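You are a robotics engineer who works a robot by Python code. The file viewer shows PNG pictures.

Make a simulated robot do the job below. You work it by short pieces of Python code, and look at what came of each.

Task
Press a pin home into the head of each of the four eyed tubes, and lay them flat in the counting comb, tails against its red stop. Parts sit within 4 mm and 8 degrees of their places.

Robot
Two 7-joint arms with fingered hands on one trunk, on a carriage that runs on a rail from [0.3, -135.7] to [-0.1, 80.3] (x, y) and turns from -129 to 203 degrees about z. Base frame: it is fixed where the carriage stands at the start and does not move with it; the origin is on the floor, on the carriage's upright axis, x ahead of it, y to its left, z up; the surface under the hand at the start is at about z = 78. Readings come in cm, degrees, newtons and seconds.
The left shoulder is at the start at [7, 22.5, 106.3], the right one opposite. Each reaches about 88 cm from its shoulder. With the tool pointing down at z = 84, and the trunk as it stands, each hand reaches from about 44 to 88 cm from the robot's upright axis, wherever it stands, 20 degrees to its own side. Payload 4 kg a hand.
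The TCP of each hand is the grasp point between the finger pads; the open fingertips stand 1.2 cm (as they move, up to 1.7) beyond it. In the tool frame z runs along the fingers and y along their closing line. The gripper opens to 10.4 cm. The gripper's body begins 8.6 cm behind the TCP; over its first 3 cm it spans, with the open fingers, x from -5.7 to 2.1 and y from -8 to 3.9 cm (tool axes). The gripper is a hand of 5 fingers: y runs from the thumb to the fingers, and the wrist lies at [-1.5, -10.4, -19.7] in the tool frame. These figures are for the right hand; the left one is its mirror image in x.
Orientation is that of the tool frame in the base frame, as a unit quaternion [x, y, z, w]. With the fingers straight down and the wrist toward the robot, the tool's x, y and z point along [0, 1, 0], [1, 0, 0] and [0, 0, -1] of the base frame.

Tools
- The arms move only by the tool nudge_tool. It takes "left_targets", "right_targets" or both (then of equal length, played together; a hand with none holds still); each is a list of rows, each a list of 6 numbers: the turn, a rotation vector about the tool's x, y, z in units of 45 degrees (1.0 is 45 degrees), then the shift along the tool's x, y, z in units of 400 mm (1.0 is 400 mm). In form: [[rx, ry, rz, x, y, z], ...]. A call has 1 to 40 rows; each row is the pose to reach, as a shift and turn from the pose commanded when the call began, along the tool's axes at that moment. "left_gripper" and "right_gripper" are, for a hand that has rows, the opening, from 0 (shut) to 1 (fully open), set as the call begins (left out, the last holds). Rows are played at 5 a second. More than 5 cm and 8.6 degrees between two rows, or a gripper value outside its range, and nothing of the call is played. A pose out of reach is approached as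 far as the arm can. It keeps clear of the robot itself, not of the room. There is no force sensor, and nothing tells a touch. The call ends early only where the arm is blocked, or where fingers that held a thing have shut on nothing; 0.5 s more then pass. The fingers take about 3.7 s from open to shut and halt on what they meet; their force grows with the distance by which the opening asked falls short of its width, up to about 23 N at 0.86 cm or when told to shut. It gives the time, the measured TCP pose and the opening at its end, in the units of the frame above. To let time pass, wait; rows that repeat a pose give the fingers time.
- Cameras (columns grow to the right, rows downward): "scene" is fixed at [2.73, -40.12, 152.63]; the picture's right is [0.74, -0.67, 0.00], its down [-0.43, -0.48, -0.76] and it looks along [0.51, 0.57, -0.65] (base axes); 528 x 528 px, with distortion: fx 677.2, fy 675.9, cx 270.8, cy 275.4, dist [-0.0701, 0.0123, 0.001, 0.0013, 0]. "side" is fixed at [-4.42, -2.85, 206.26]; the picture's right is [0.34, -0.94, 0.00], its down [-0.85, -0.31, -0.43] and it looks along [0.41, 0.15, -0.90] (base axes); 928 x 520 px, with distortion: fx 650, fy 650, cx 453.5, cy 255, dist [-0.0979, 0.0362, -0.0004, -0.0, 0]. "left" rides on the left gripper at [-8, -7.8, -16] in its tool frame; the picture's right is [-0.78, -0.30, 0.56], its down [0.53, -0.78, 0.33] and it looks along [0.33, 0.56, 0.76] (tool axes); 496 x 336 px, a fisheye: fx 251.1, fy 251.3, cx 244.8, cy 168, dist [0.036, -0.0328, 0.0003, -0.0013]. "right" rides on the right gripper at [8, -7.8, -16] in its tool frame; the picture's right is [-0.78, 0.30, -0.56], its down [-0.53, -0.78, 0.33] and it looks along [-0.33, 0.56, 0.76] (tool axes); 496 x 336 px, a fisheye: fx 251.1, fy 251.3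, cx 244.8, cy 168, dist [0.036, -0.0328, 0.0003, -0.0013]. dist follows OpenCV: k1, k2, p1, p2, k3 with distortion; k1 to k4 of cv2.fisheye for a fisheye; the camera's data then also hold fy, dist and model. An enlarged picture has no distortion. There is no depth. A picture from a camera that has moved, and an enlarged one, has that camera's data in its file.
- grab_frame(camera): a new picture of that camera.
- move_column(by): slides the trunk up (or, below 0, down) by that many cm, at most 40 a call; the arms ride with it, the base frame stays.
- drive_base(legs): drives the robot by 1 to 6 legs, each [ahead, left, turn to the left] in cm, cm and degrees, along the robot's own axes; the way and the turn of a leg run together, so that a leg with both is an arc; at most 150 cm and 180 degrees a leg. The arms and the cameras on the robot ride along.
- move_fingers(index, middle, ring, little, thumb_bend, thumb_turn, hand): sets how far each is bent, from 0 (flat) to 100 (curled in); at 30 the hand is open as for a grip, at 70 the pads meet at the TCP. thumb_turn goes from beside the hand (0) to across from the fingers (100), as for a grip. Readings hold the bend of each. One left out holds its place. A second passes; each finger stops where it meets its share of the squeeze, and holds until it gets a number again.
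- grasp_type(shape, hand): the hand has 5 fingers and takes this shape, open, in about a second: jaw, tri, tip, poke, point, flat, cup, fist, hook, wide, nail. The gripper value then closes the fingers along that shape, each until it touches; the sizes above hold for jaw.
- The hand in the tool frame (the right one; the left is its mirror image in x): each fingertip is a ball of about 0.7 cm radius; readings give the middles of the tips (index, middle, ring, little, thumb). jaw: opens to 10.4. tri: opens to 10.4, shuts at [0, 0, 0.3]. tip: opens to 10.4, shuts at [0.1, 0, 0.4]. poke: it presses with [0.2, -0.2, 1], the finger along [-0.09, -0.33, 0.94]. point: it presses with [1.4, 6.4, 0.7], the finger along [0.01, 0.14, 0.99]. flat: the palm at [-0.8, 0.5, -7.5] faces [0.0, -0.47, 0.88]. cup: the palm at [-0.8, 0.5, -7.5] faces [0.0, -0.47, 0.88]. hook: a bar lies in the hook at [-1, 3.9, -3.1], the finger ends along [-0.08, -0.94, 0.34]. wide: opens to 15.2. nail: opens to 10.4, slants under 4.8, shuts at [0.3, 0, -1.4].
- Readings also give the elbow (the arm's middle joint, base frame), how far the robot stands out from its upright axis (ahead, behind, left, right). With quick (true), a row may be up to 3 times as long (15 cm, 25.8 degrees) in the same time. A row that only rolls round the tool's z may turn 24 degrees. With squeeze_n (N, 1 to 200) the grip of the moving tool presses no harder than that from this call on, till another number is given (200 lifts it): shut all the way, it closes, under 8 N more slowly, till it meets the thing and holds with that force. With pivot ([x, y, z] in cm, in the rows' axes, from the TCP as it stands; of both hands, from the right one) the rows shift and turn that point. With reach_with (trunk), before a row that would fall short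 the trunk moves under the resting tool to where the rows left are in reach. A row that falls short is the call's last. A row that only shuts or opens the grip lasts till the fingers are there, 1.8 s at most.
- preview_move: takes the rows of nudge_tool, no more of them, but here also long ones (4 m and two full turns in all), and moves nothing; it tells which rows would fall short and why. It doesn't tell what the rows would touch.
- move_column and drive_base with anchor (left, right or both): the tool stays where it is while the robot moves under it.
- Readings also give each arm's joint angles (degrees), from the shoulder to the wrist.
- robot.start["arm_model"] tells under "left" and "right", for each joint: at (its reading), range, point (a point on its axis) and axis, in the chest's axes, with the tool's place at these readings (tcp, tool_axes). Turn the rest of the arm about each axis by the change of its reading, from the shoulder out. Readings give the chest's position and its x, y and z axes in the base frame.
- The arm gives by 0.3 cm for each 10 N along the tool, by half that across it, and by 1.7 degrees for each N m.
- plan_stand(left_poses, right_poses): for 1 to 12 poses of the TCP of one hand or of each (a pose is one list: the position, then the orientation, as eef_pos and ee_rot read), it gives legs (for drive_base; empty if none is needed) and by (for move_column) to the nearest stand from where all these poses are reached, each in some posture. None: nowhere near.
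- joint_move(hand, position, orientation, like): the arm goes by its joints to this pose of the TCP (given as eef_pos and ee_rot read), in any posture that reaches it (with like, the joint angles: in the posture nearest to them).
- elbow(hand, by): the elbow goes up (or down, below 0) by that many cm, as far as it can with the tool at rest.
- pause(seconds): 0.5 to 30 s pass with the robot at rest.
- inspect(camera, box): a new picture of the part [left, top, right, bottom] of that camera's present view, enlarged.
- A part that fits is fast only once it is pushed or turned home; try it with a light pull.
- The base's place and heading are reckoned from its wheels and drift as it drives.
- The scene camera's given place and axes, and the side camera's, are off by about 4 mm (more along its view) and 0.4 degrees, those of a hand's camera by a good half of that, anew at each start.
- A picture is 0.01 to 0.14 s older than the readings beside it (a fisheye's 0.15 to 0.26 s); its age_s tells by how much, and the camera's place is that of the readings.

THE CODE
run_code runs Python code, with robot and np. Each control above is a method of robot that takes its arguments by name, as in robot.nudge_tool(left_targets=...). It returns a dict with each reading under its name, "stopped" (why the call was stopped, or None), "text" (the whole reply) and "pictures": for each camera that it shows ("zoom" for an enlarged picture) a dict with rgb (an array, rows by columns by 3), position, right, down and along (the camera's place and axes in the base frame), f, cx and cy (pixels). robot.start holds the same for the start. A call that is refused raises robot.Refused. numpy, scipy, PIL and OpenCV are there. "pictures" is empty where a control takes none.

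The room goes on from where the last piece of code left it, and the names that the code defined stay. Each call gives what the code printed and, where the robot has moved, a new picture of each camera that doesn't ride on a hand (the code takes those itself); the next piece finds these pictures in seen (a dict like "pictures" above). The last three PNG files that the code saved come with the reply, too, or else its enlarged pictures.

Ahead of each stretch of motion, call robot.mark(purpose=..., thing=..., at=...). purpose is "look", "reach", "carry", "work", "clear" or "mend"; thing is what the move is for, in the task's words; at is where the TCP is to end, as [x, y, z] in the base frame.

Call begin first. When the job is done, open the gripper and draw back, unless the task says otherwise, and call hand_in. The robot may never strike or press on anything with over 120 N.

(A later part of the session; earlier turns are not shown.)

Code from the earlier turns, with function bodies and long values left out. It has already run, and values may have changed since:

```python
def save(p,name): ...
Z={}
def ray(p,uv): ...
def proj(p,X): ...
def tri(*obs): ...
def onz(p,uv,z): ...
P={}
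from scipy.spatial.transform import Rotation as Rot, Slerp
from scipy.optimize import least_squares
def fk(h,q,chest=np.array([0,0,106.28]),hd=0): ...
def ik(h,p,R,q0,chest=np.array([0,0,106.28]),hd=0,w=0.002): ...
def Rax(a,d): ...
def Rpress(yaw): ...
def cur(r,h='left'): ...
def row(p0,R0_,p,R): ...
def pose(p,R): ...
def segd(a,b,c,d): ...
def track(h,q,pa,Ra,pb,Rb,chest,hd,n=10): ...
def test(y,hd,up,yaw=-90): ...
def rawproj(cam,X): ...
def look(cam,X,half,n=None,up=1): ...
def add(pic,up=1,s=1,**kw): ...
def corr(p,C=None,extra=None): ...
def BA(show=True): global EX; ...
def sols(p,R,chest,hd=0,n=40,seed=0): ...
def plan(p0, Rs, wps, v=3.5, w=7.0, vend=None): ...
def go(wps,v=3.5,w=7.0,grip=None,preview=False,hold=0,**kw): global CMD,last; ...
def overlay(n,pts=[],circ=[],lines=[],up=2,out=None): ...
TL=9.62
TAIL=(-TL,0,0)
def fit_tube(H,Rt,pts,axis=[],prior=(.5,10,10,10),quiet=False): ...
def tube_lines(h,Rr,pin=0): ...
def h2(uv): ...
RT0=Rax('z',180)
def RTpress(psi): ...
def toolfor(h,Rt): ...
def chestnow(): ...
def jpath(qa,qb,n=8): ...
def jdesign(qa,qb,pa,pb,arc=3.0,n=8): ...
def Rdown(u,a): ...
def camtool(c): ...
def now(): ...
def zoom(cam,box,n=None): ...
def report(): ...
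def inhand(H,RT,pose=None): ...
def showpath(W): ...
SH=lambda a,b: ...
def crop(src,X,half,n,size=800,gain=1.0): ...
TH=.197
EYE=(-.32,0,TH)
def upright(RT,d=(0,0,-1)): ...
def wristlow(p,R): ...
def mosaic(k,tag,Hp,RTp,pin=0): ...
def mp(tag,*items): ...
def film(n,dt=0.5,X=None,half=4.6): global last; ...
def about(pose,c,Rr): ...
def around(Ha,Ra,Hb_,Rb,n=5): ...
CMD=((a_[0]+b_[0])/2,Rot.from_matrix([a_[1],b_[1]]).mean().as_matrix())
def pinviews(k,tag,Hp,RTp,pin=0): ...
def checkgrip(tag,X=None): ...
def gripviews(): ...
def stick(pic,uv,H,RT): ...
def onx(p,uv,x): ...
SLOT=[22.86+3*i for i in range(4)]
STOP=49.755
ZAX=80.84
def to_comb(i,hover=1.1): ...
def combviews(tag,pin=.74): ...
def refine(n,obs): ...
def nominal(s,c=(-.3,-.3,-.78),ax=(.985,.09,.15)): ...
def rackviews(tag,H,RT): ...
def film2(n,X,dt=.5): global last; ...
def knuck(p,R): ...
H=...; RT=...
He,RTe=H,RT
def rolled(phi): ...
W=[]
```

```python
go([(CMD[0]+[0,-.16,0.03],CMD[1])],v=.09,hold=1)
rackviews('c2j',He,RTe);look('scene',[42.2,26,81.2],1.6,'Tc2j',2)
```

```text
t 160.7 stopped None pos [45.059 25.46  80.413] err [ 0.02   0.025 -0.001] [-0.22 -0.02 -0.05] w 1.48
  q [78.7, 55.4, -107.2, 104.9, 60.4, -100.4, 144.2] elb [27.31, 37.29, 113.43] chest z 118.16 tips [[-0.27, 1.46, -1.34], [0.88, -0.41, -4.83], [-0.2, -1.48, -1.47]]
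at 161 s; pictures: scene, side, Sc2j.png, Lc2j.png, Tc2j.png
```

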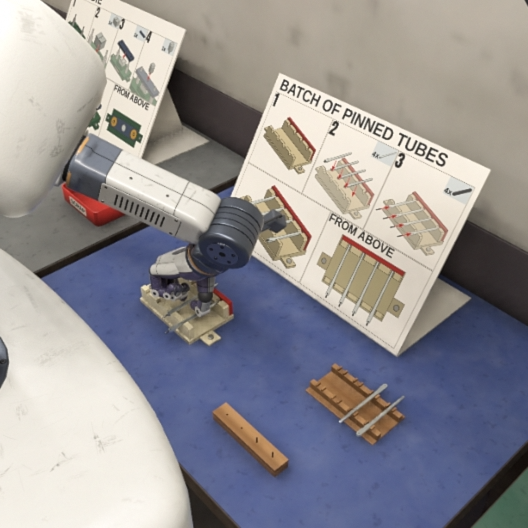

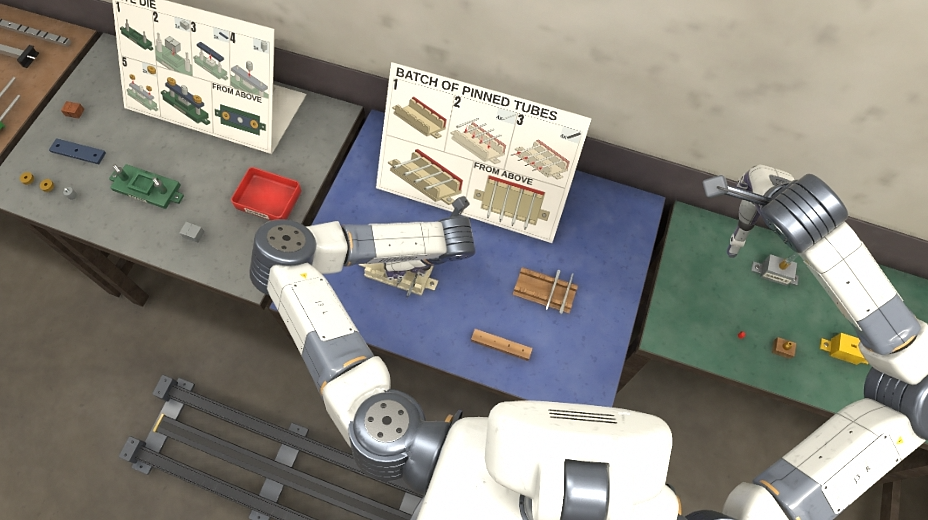

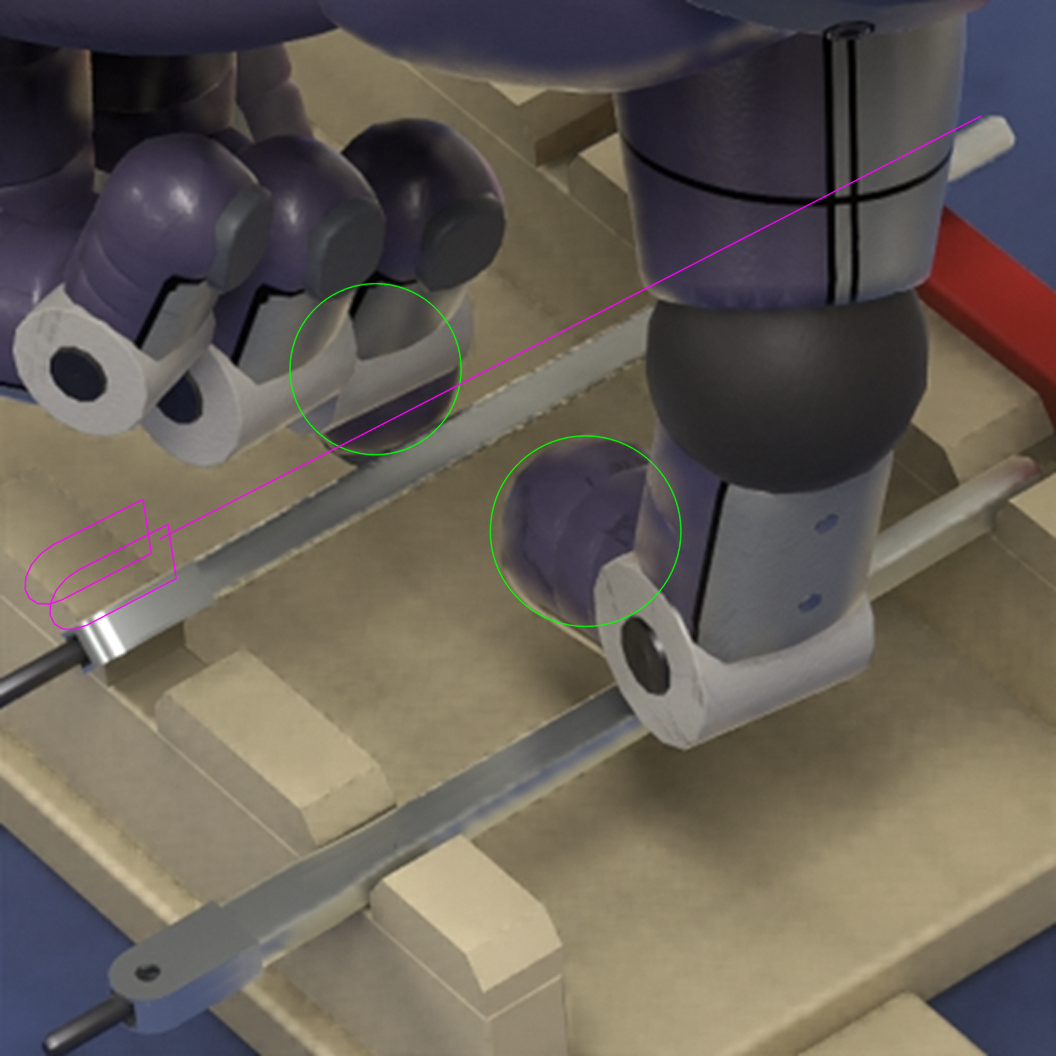

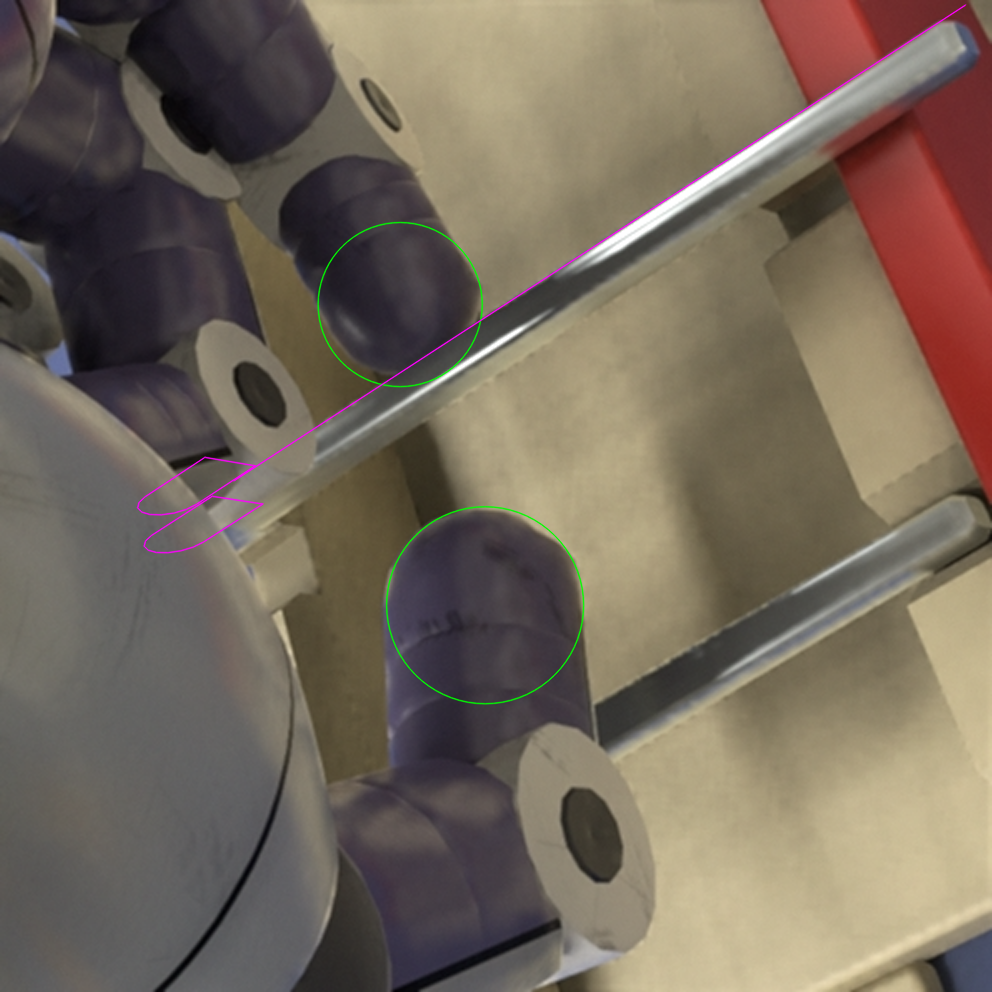

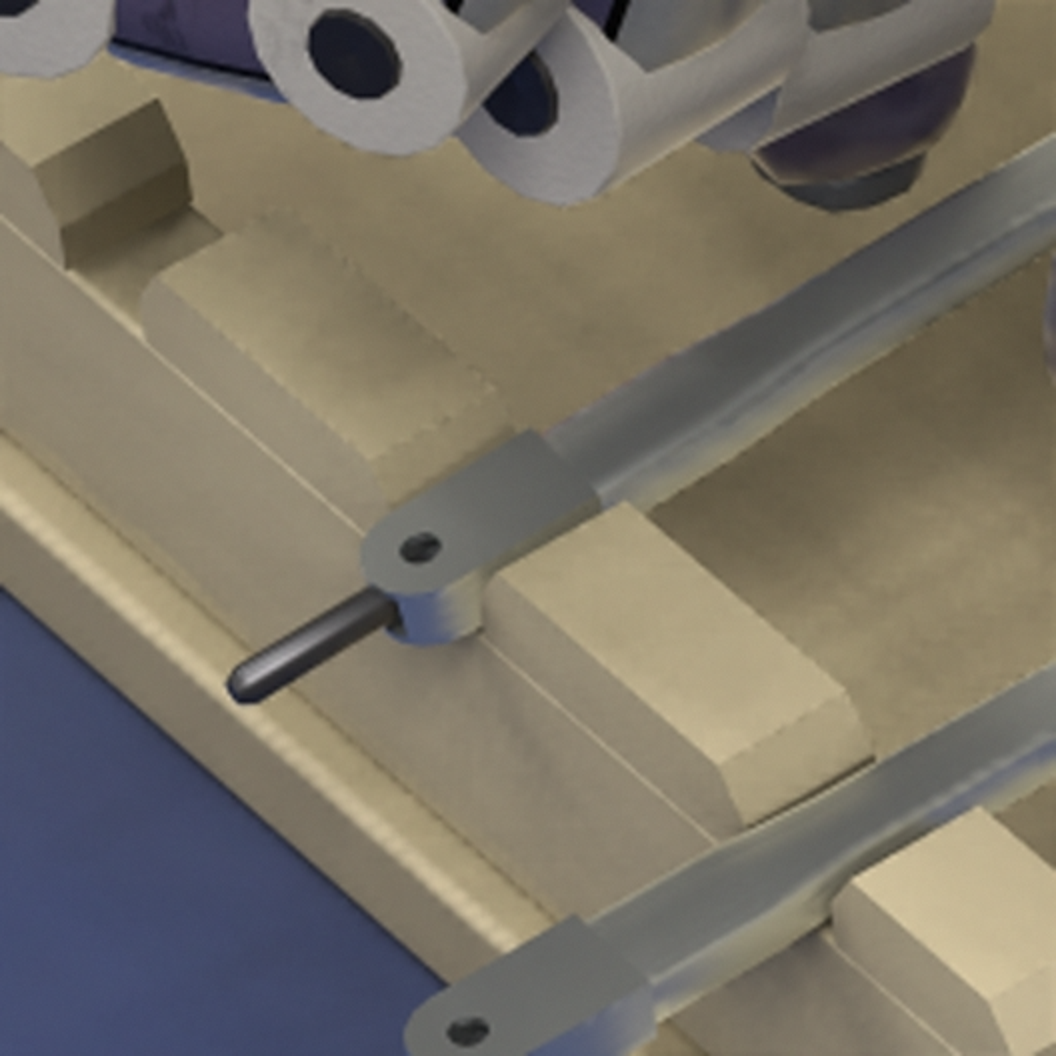

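```python
Hq=np.array([41.7,25.87,80.80]);RTq=upright(RT0,(-1,.05,-.11))
mid=Hq-4.5*RTq[:,0]
look('scene',mid,5.3,'Sc2k');look('left',Hq-7.2*RTq[:,0],3.8,'Lc2k')
for n in 'SL': overlay(n+'c2k',lines=tube_lines(Hq,RTq),out=n+'c2k')
```

```text
at 161 s; pictures: Sc2k.png, Lc2k.png
```

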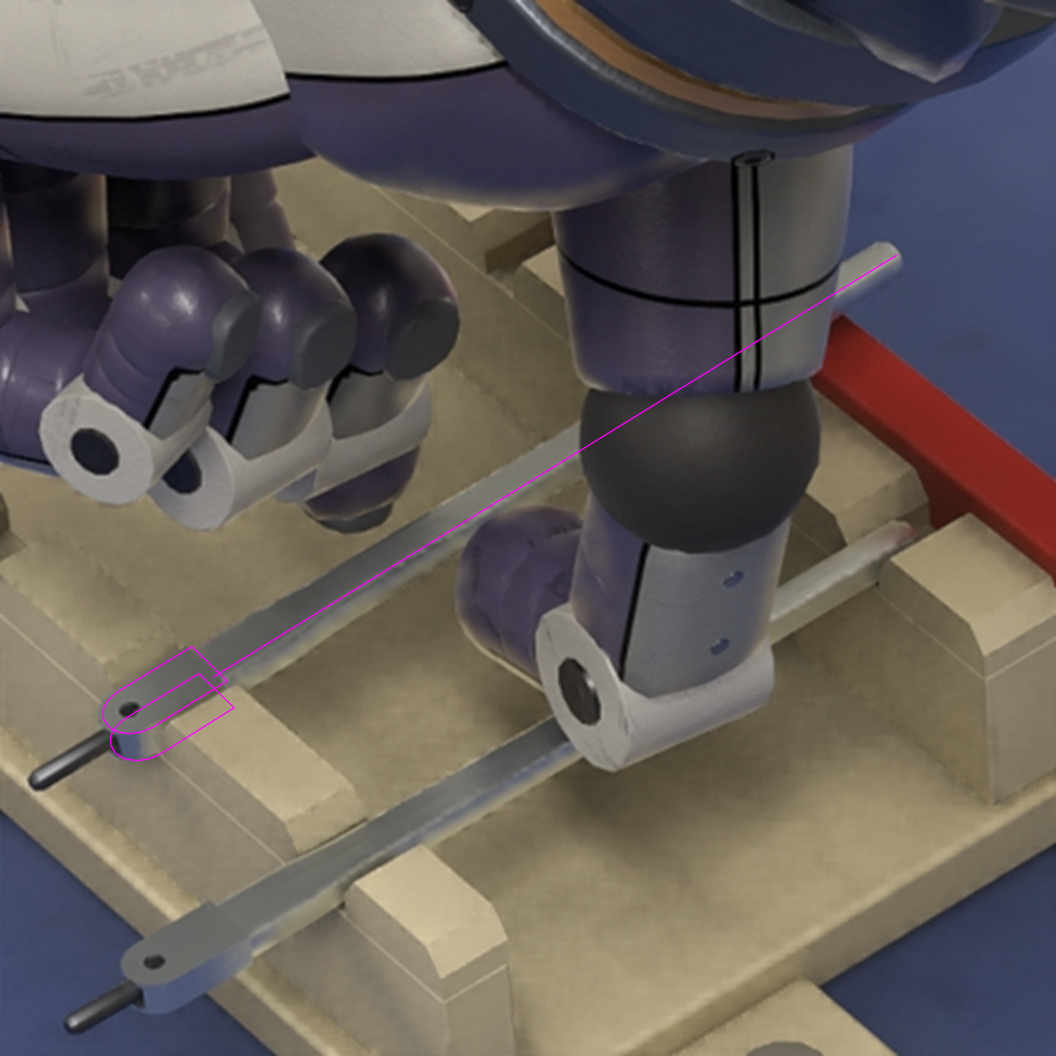

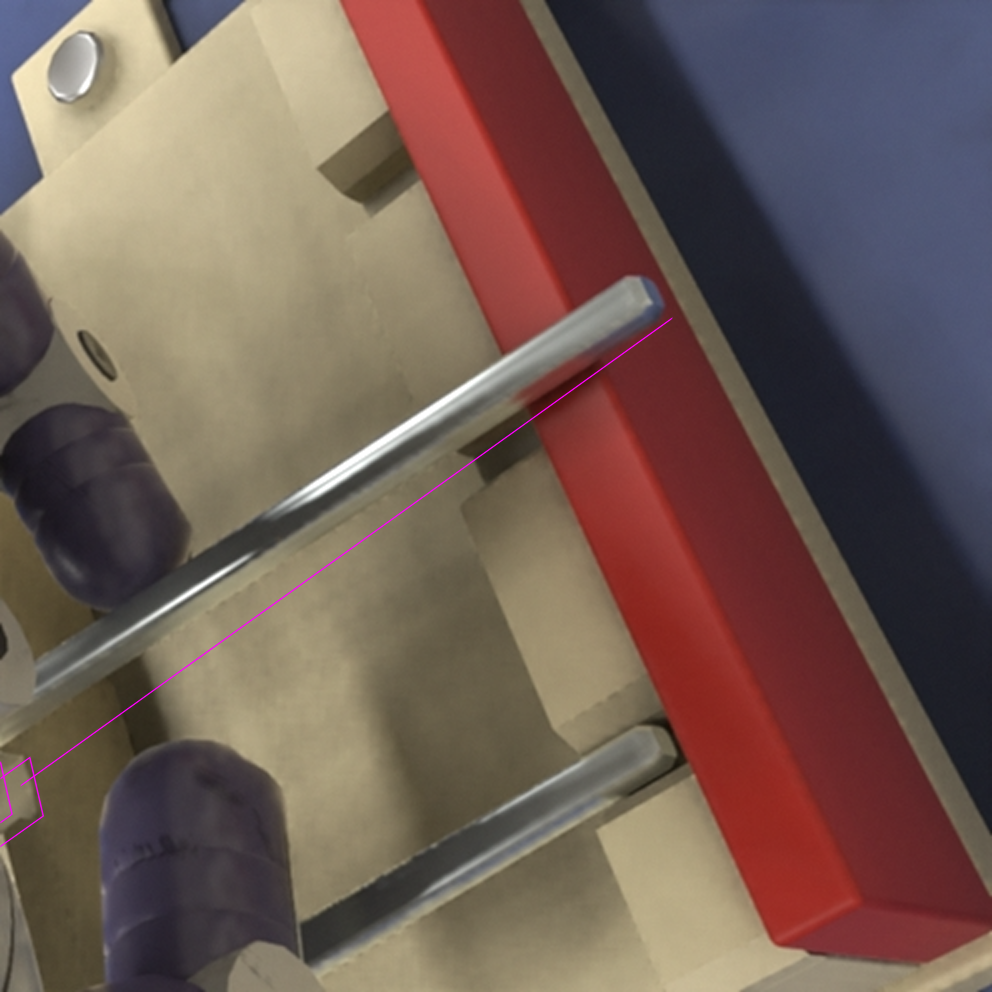

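```python
RTq=upright(RT0,(-1,.046,-.11))
HT,RTT=nominal(5.1,c=(-.3,-.32,-.78),ax=(.985,.09,.15))
wg=toolfor(Hq,RTq);knuck(*wg)
robot.mark(purpose='reach',thing='second eyed tube',at=[float(x) for x in wg[0]])
go([wg],v=.45,w=2.5)
go([CMD],grip=0.0,squeeze_n=5)
rackviews('c2l',Hq,RTq)
```

```text
iDIP [47.42 28.19 81.3 ] [46.04 28.08 81.41]
iPIP [47.54 29.88 83.12] [45.99 29.75 83.2 ]
mPIP [46.25 28.42 82.79] [44.69 28.29 82.91]
rPIP [44.58 27.88 83.3 ] [43.09 27.62 83.46]
lPIP [42.92 26.82 84.53] [41.54 26.55 84.66]
tIP [47.44 23.09 81.95] [45.7  23.2  82.03]
t 162.2 stopped None pos [46.288 26.117 80.609] err [-0.131  0.181  0.021] [ 0.11  0.21 -0.12] w 1.48
  q [78.5, 56.4, -106.6, 105.0, 57.6, -98.8, 146.6] elb [26.88, 37.76, 113.7] chest z 118.16 tips [[-0.27, 1.46, -1.34], [0.88, -0.41, -4.83], [-0.2, -1.48, -1.47]]
t 163.5 stopped None pos [46.243 26.134 80.615] err [-0.175  0.197  0.027] [ 0.15  0.21 -0.1 ] w 0.08
  q [78.5, 56.4, -106.6, 105.1, 57.6, -98.8, 146.6] elb [26.88, 37.76, 113.7] chest z 118.16 tips [[-0.4, 0.59, -1.3], [0.96, -0.44, -5.18], [-0.31, -1.1, -1.5]]
at 164 s; pictures: scene, side, Sc2l.png, Lc2l.png
```

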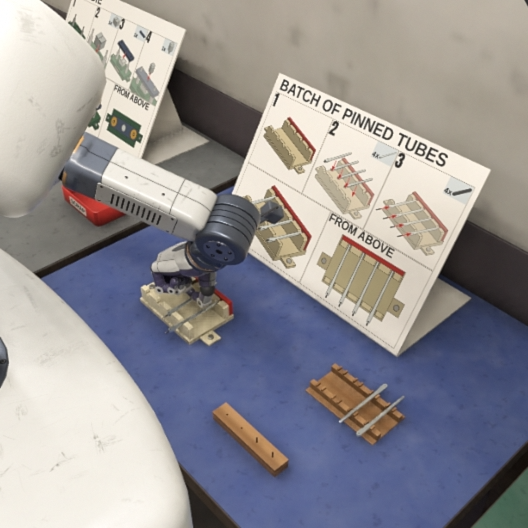

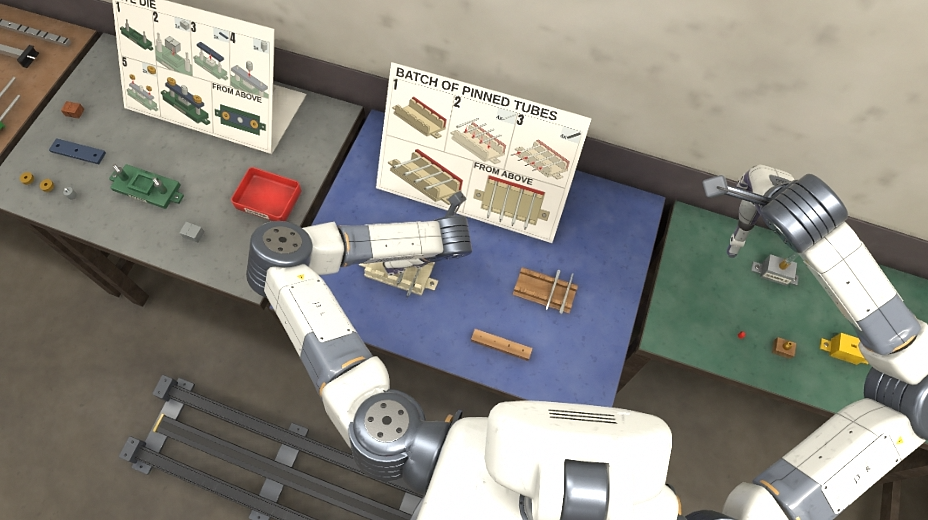

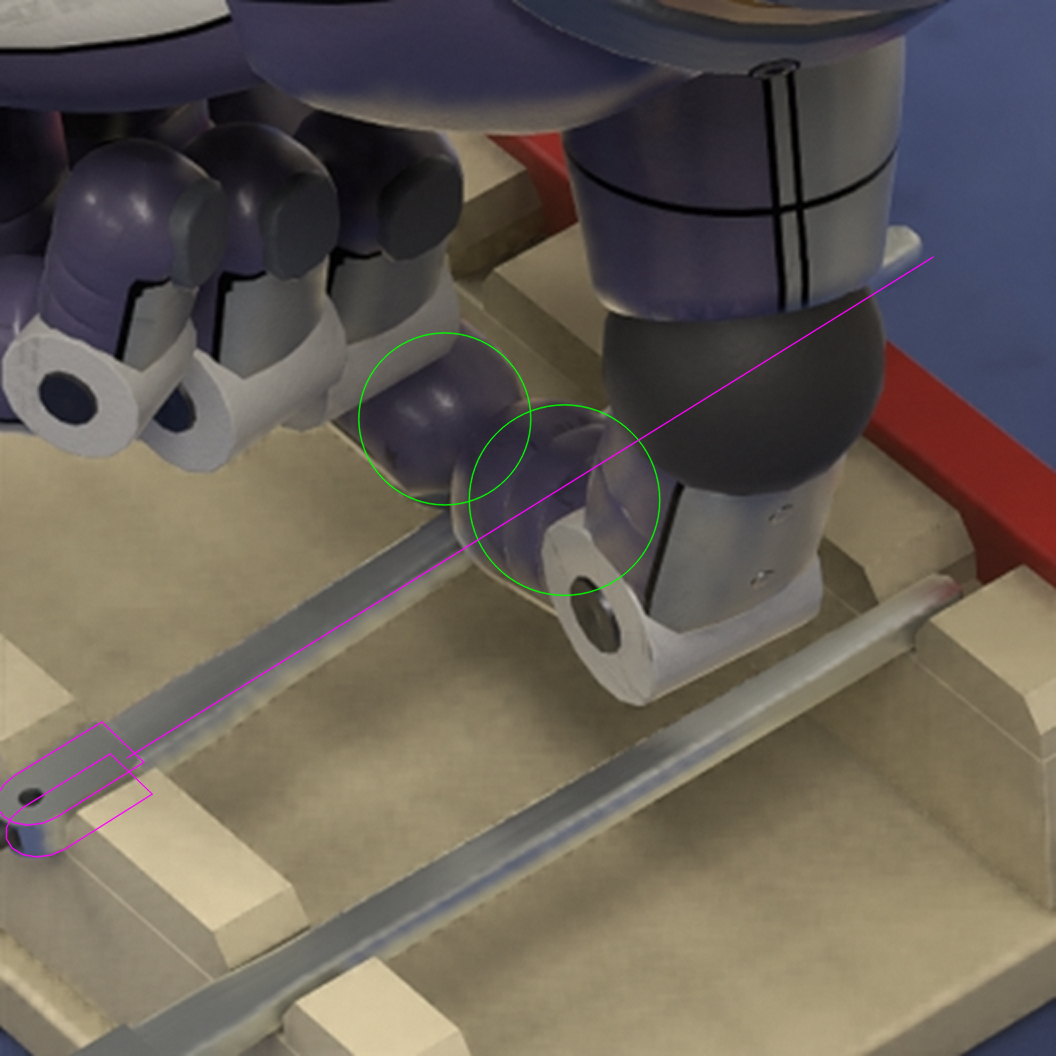

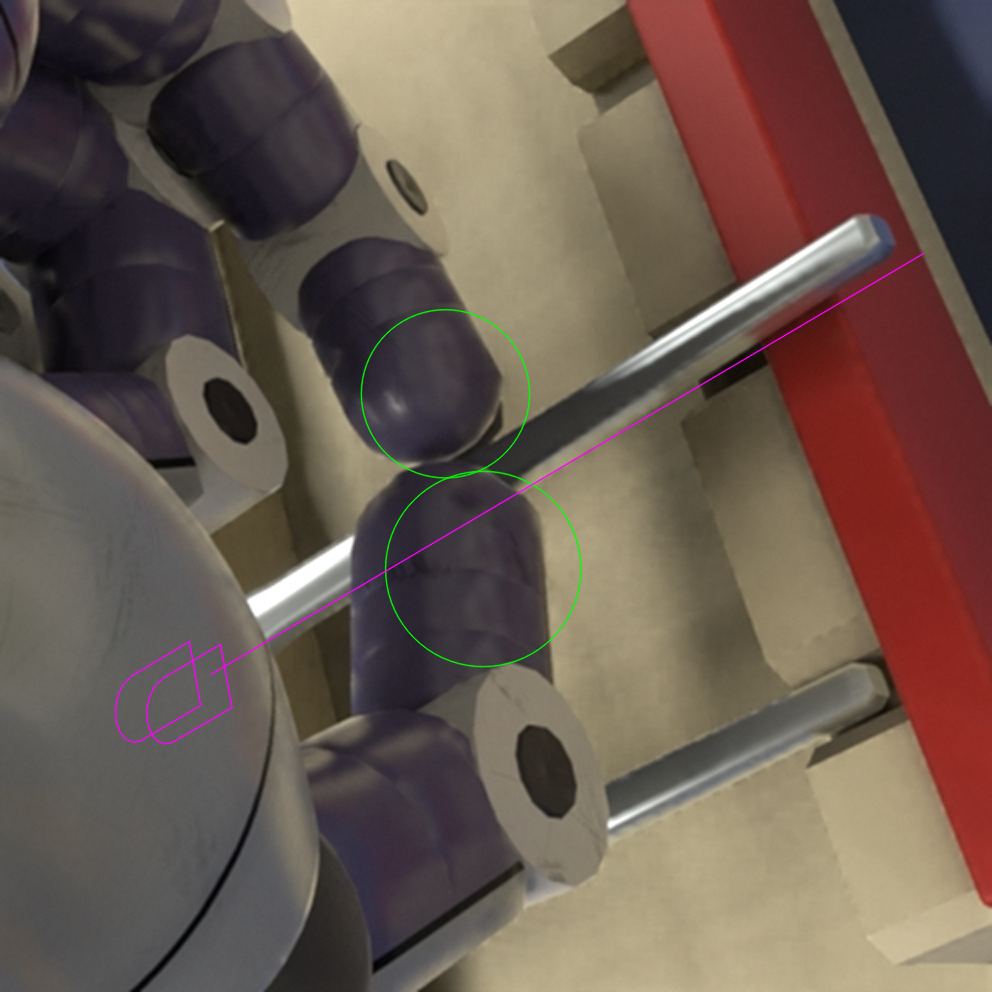

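```python
RTq=upright(RT0,(-1,.017,-.11))
HT,RTT=inhand(Hq,RTq)
Hc=np.array([STOP-.33-TL,SLOT[1]+.02,ZAX])
W=[toolfor(Hq+[-.4,0,.15],RTq),toolfor(Hc+[0,0,.03],upright(RT0,(-1,0,-.105))),toolfor(Hc+[0,0,.02],RT0)]
robot.mark(purpose='carry',thing='second eyed tube with its pin',at=[float(x) for x in W[-1][0]])
go(W,v=.4,w=2,hold=1)
Hp,RTp=combviews('c2m')
```

```text
in hand: mouth [ 4.721  0.139 -0.015] axis [0.987 0.061 0.15 ] top [ 0.151 -0.002 -0.989] at x=0 [ 0.    -0.154 -0.735]
t 166.0 stopped None pos [44.491 26.055 80.03 ] err [ 0.021  0.029 -0.104] [-0.07  0.23  0.04] w 0.08
  q [77.5, 55.8, -106.0, 103.6, 61.8, -101.4, 144.0] elb [27.09, 37.79, 112.88] chest z 118.16 tips [[-0.39, 0.58, -1.27], [0.87, -0.28, -5.72], [-0.32, -1.08, -1.63]]
at 166 s; pictures: scene, side, Sc2m.png, Dc2m.png, Lc2m.png
```

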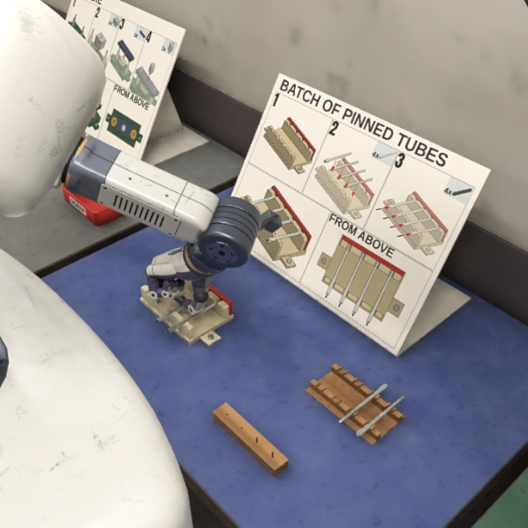

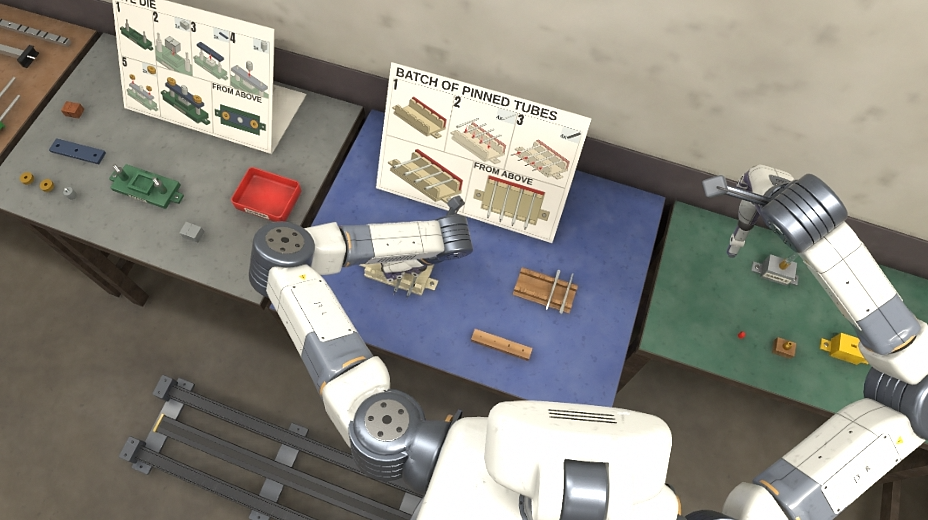

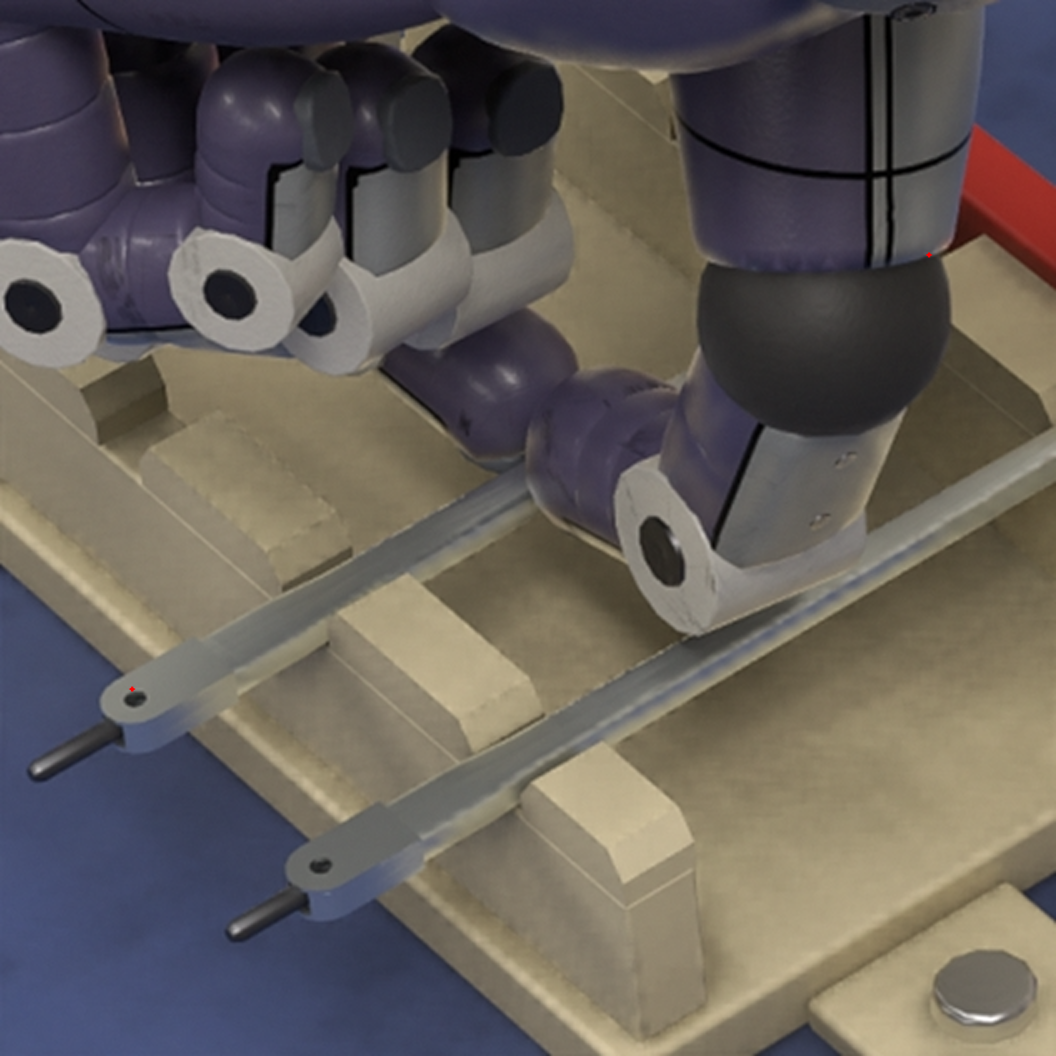

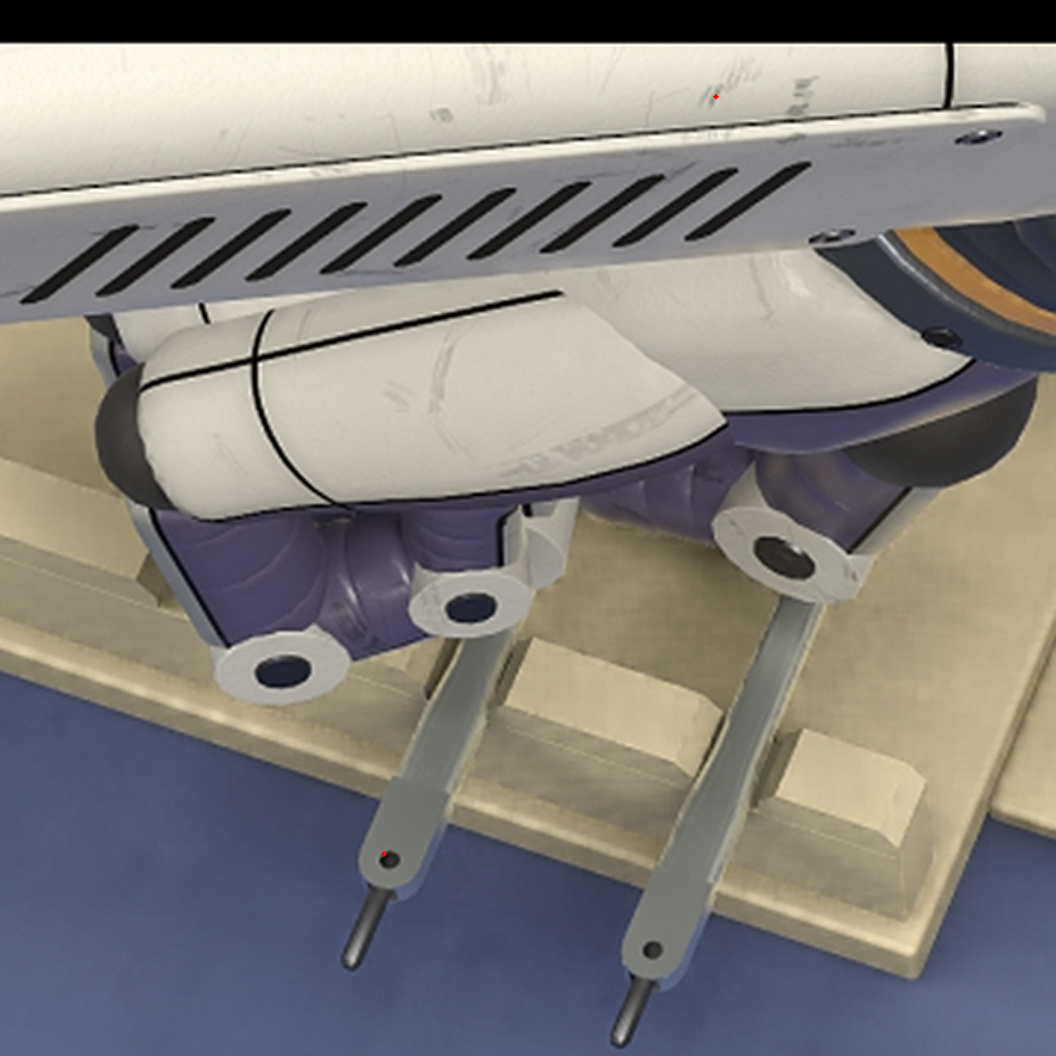

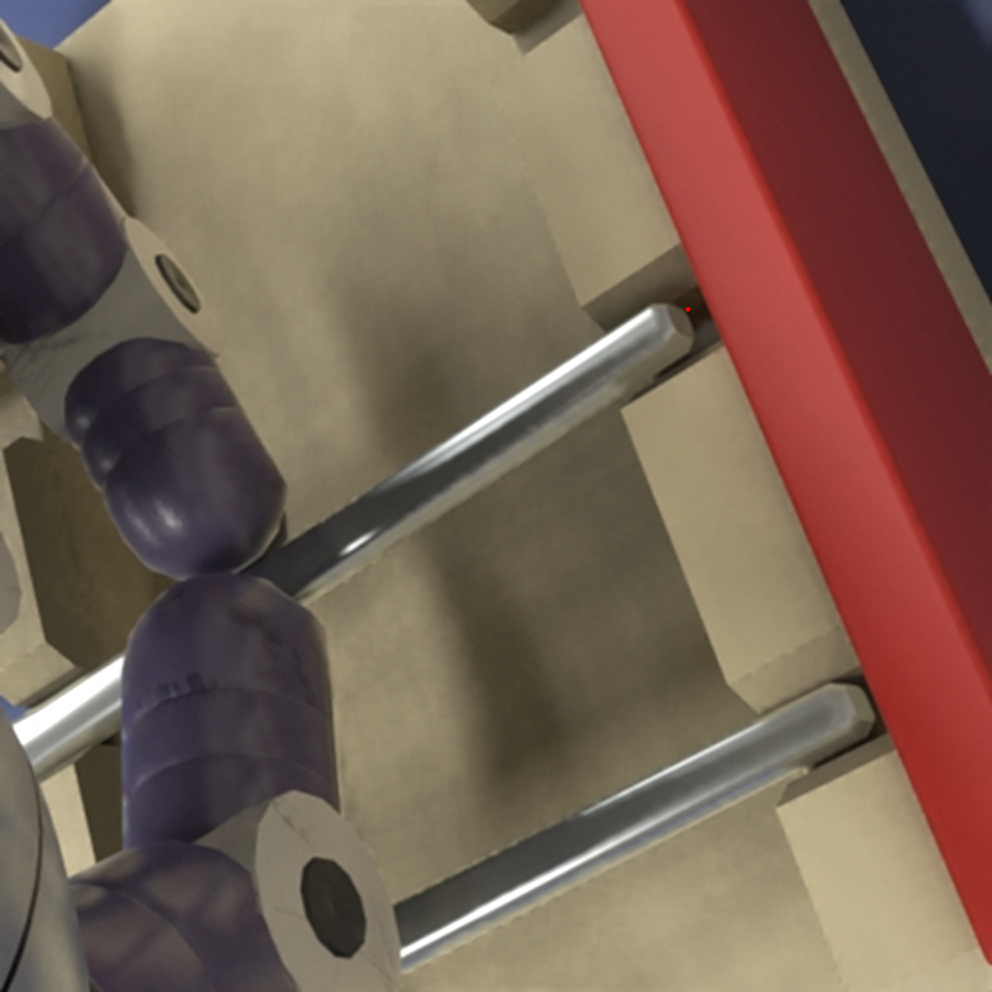

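```python
robot.mark(purpose='clear',thing='second eyed tube',at=[float(x) for x in CMD[0]+[0,0,2.5]])
go([CMD],grip=0.135)
go([(CMD[0]+[0,0,2.5],CMD[1])],v=.9)
p,R=CMD;X=p+R@[4.5,-1,-10.5]
look('scene',X,8,'palmS',2);look('side',X,8,'tmpD');crop('tmpD',X,7,'palmD',528);overlay('palmD',out='palmD')
look('scene',[44.5,24.4,80.8],6,'Sc2n',2)
overlay('palmS',out='palmS');overlay('palmD',out='palmD')
```

```text
t 167.3 stopped None pos [44.475 26.053 80.043] err [ 0.005  0.026 -0.091] [-0.06  0.23  0.07] w 1.31
  q [77.5, 55.8, -106.0, 103.6, 61.8, -101.5, 144.0] elb [27.09, 37.79, 112.88] chest z 118.16 tips [[-0.31, 1.39, -1.31], [0.9, -0.61, -5.0], [-0.21, -1.53, -1.53]]
t 168.7 stopped None pos [44.444 26.106 82.731] err [-0.026  0.08   0.097] [-0.15  0.17  0.04] w 1.32
  q [81.1, 57.0, -106.5, 105.9, 63.9, -103.5, 143.6] elb [26.95, 38.01, 114.57] chest z 118.16 tips [[-0.31, 1.39, -1.31], [0.88, -0.39, -4.61], [-0.21, -1.53, -1.53]]
at 169 s; pictures: scene, side, Sc2n.png, palmS.png, palmD.png
```

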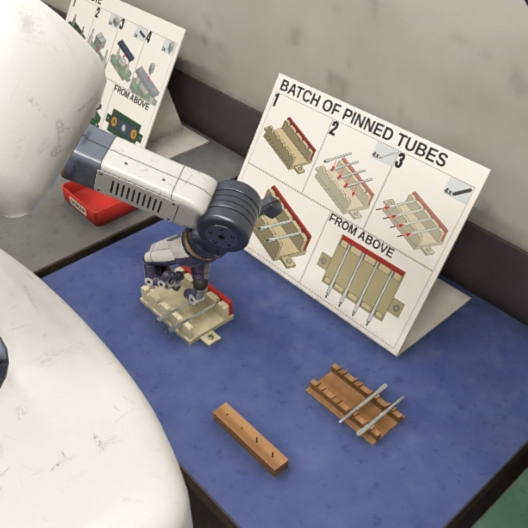

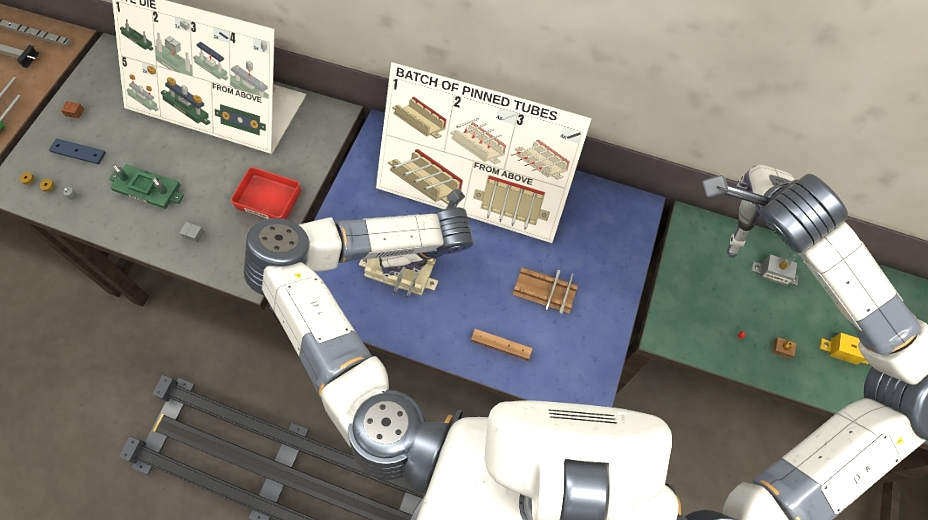

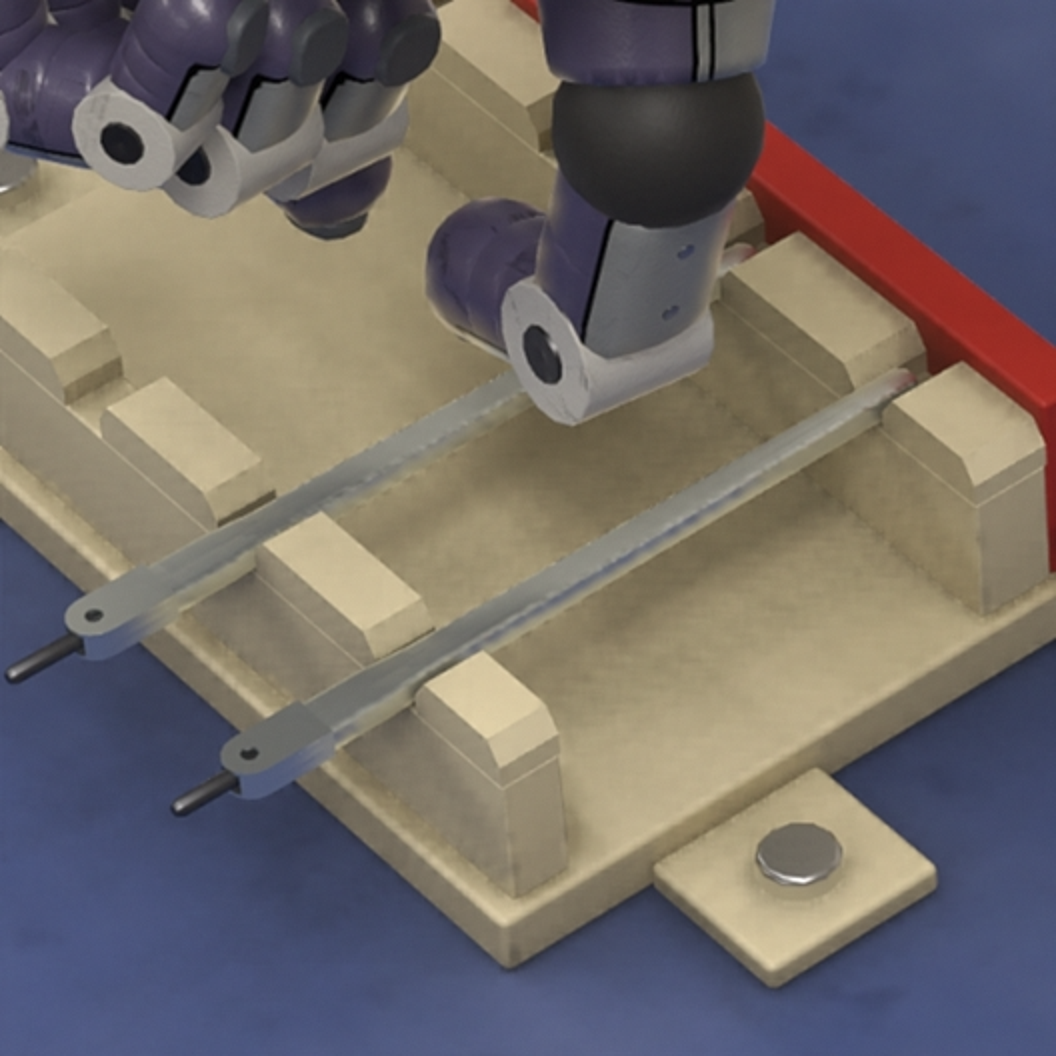

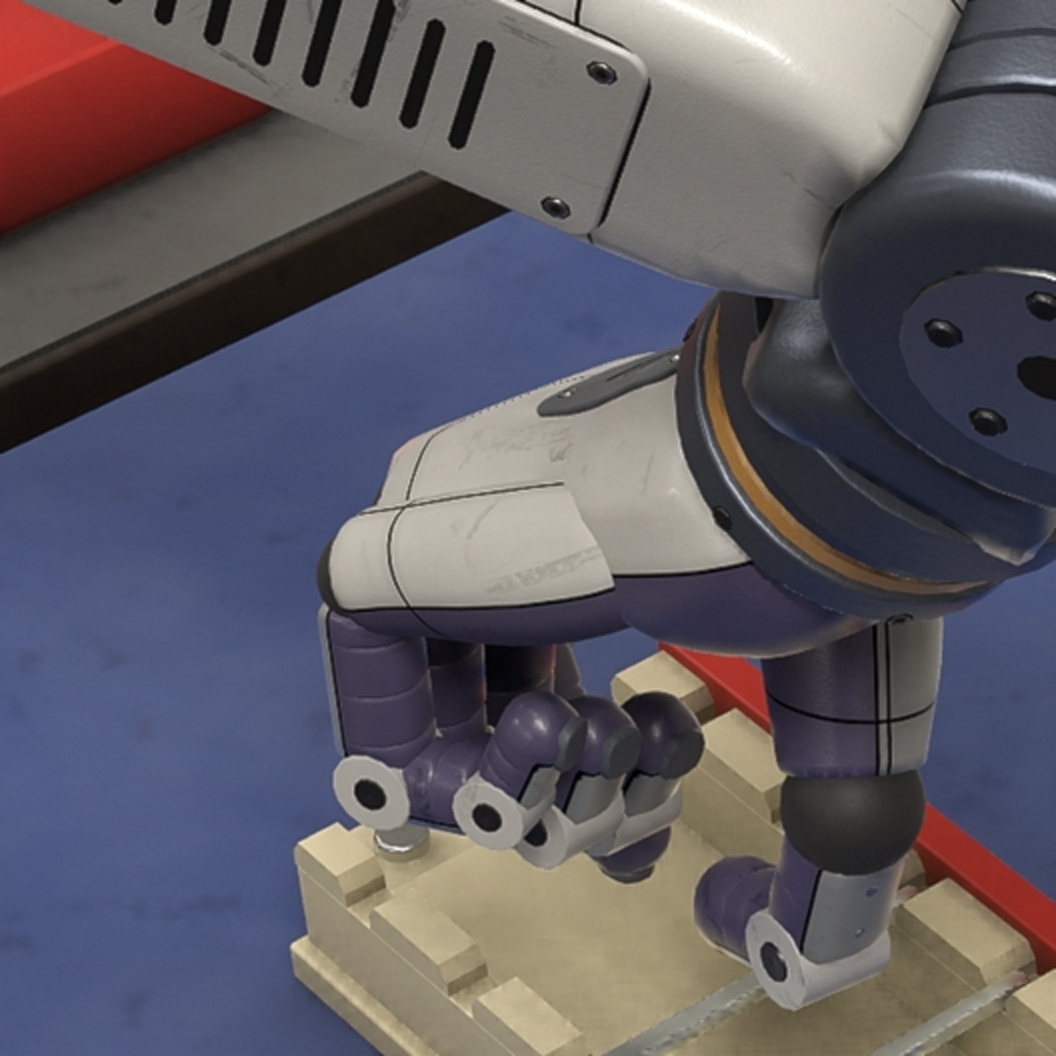

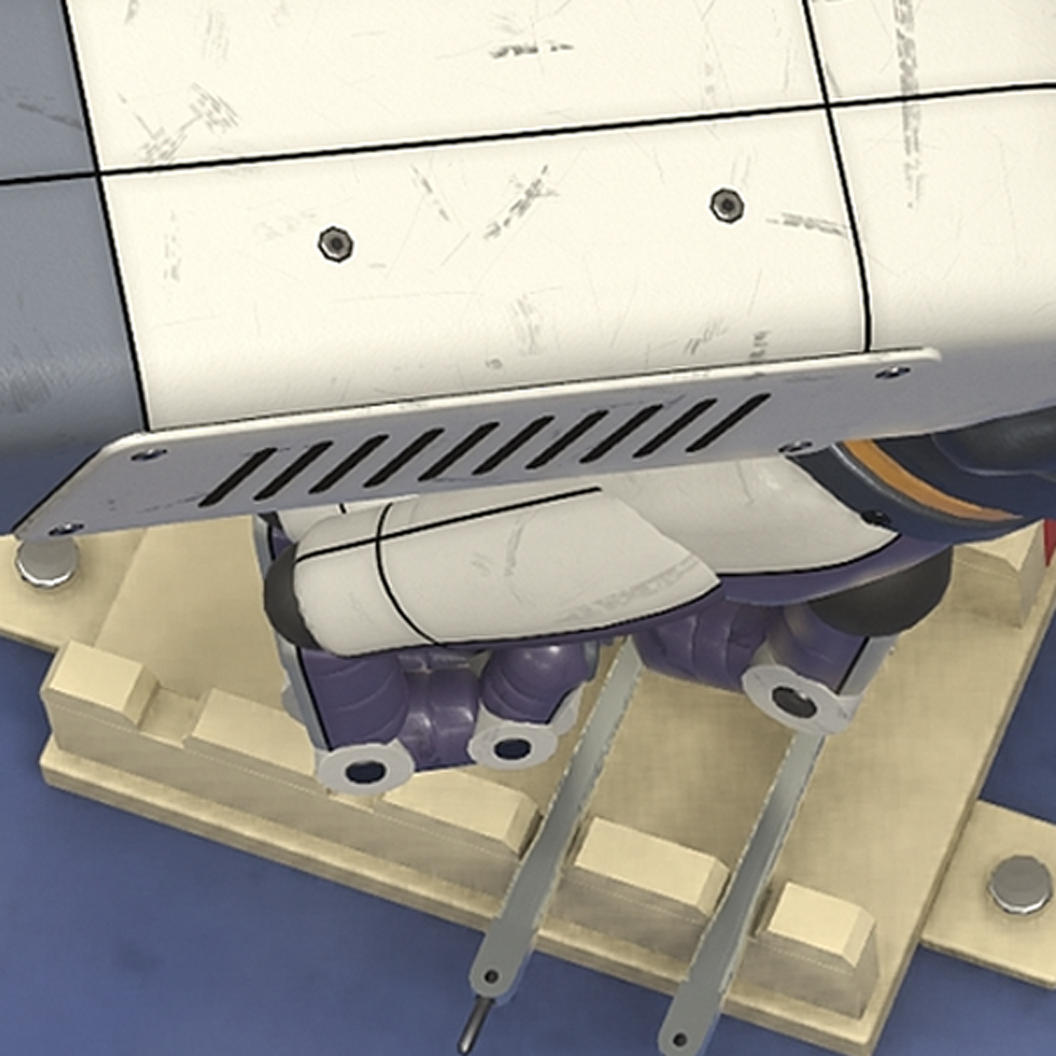

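```python
p,R=CMD;PALM=[]
for a,b in [((406,505),(381,539)),((410,608),(435,642)),((612,588),(719,582)),((563,484),(600,489)),((721,516),(878,518)),((388,555),(386,595))]:
    s=least_squares(lambda X:np.r_[proj(corr(Z['palmS']),X)-h2(a),proj(corr(Z['palmD']),X)-h2(b)],p)
    PALM.append(R.T@(s.x-p));print(PALM[-1],s.fun.round(1))
print({k:P[k] for k in P if k.startswith('eye')},TH)
H4=P['eye4']+[-.32,0,-TH];H3=P['eye3']+[.32,0,-TH]
look('scene',[52,-6.6,79.6],6,'rackS');overlay('rackS',lines=tube_lines(H4,RT0)+tube_lines(H3,np.eye(3)),out='rackS')
look('side',[52,-6.6,79.6],6,'tmpD');crop('tmpD',np.array([52,-6.6,79.6]),5.6,'rackD',528);overlay('rackD',lines=tube_lines(H4,RT0)+tube_lines(H3,np.eye(3)),out='rackD')
```

```text
[ 4.824  0.978 -9.803] [-0.1  0.1  0.1 -0.1]
[ 5.47   0.035 -8.677] [-0.2  0.1  0.1 -0.2]
[  4.677  -3.71  -10.718] [ 0.3 -0.2 -0.2  0.2]
[  4.184  -1.915 -11.422] [-0.2  0.1  0.1 -0.2]
[  4.528  -5.857 -13.03 ] [ 0.1 -0.  -0.   0. ]
[ 5.292  0.777 -9.193] [ 0.4 -0.2 -0.2  0.4]
{'eye1': array([47.45 ,  0.862, 79.805]), 'eye2': array([47.65 , -2.139, 79.805]), 'eye3': array([56.404, -5.133, 79.805]), 'eye4': array([47.651, -8.137, 79.803])} 0.197
at 169 s; pictures: rackS.png, tmpD.png, rackD.png
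```

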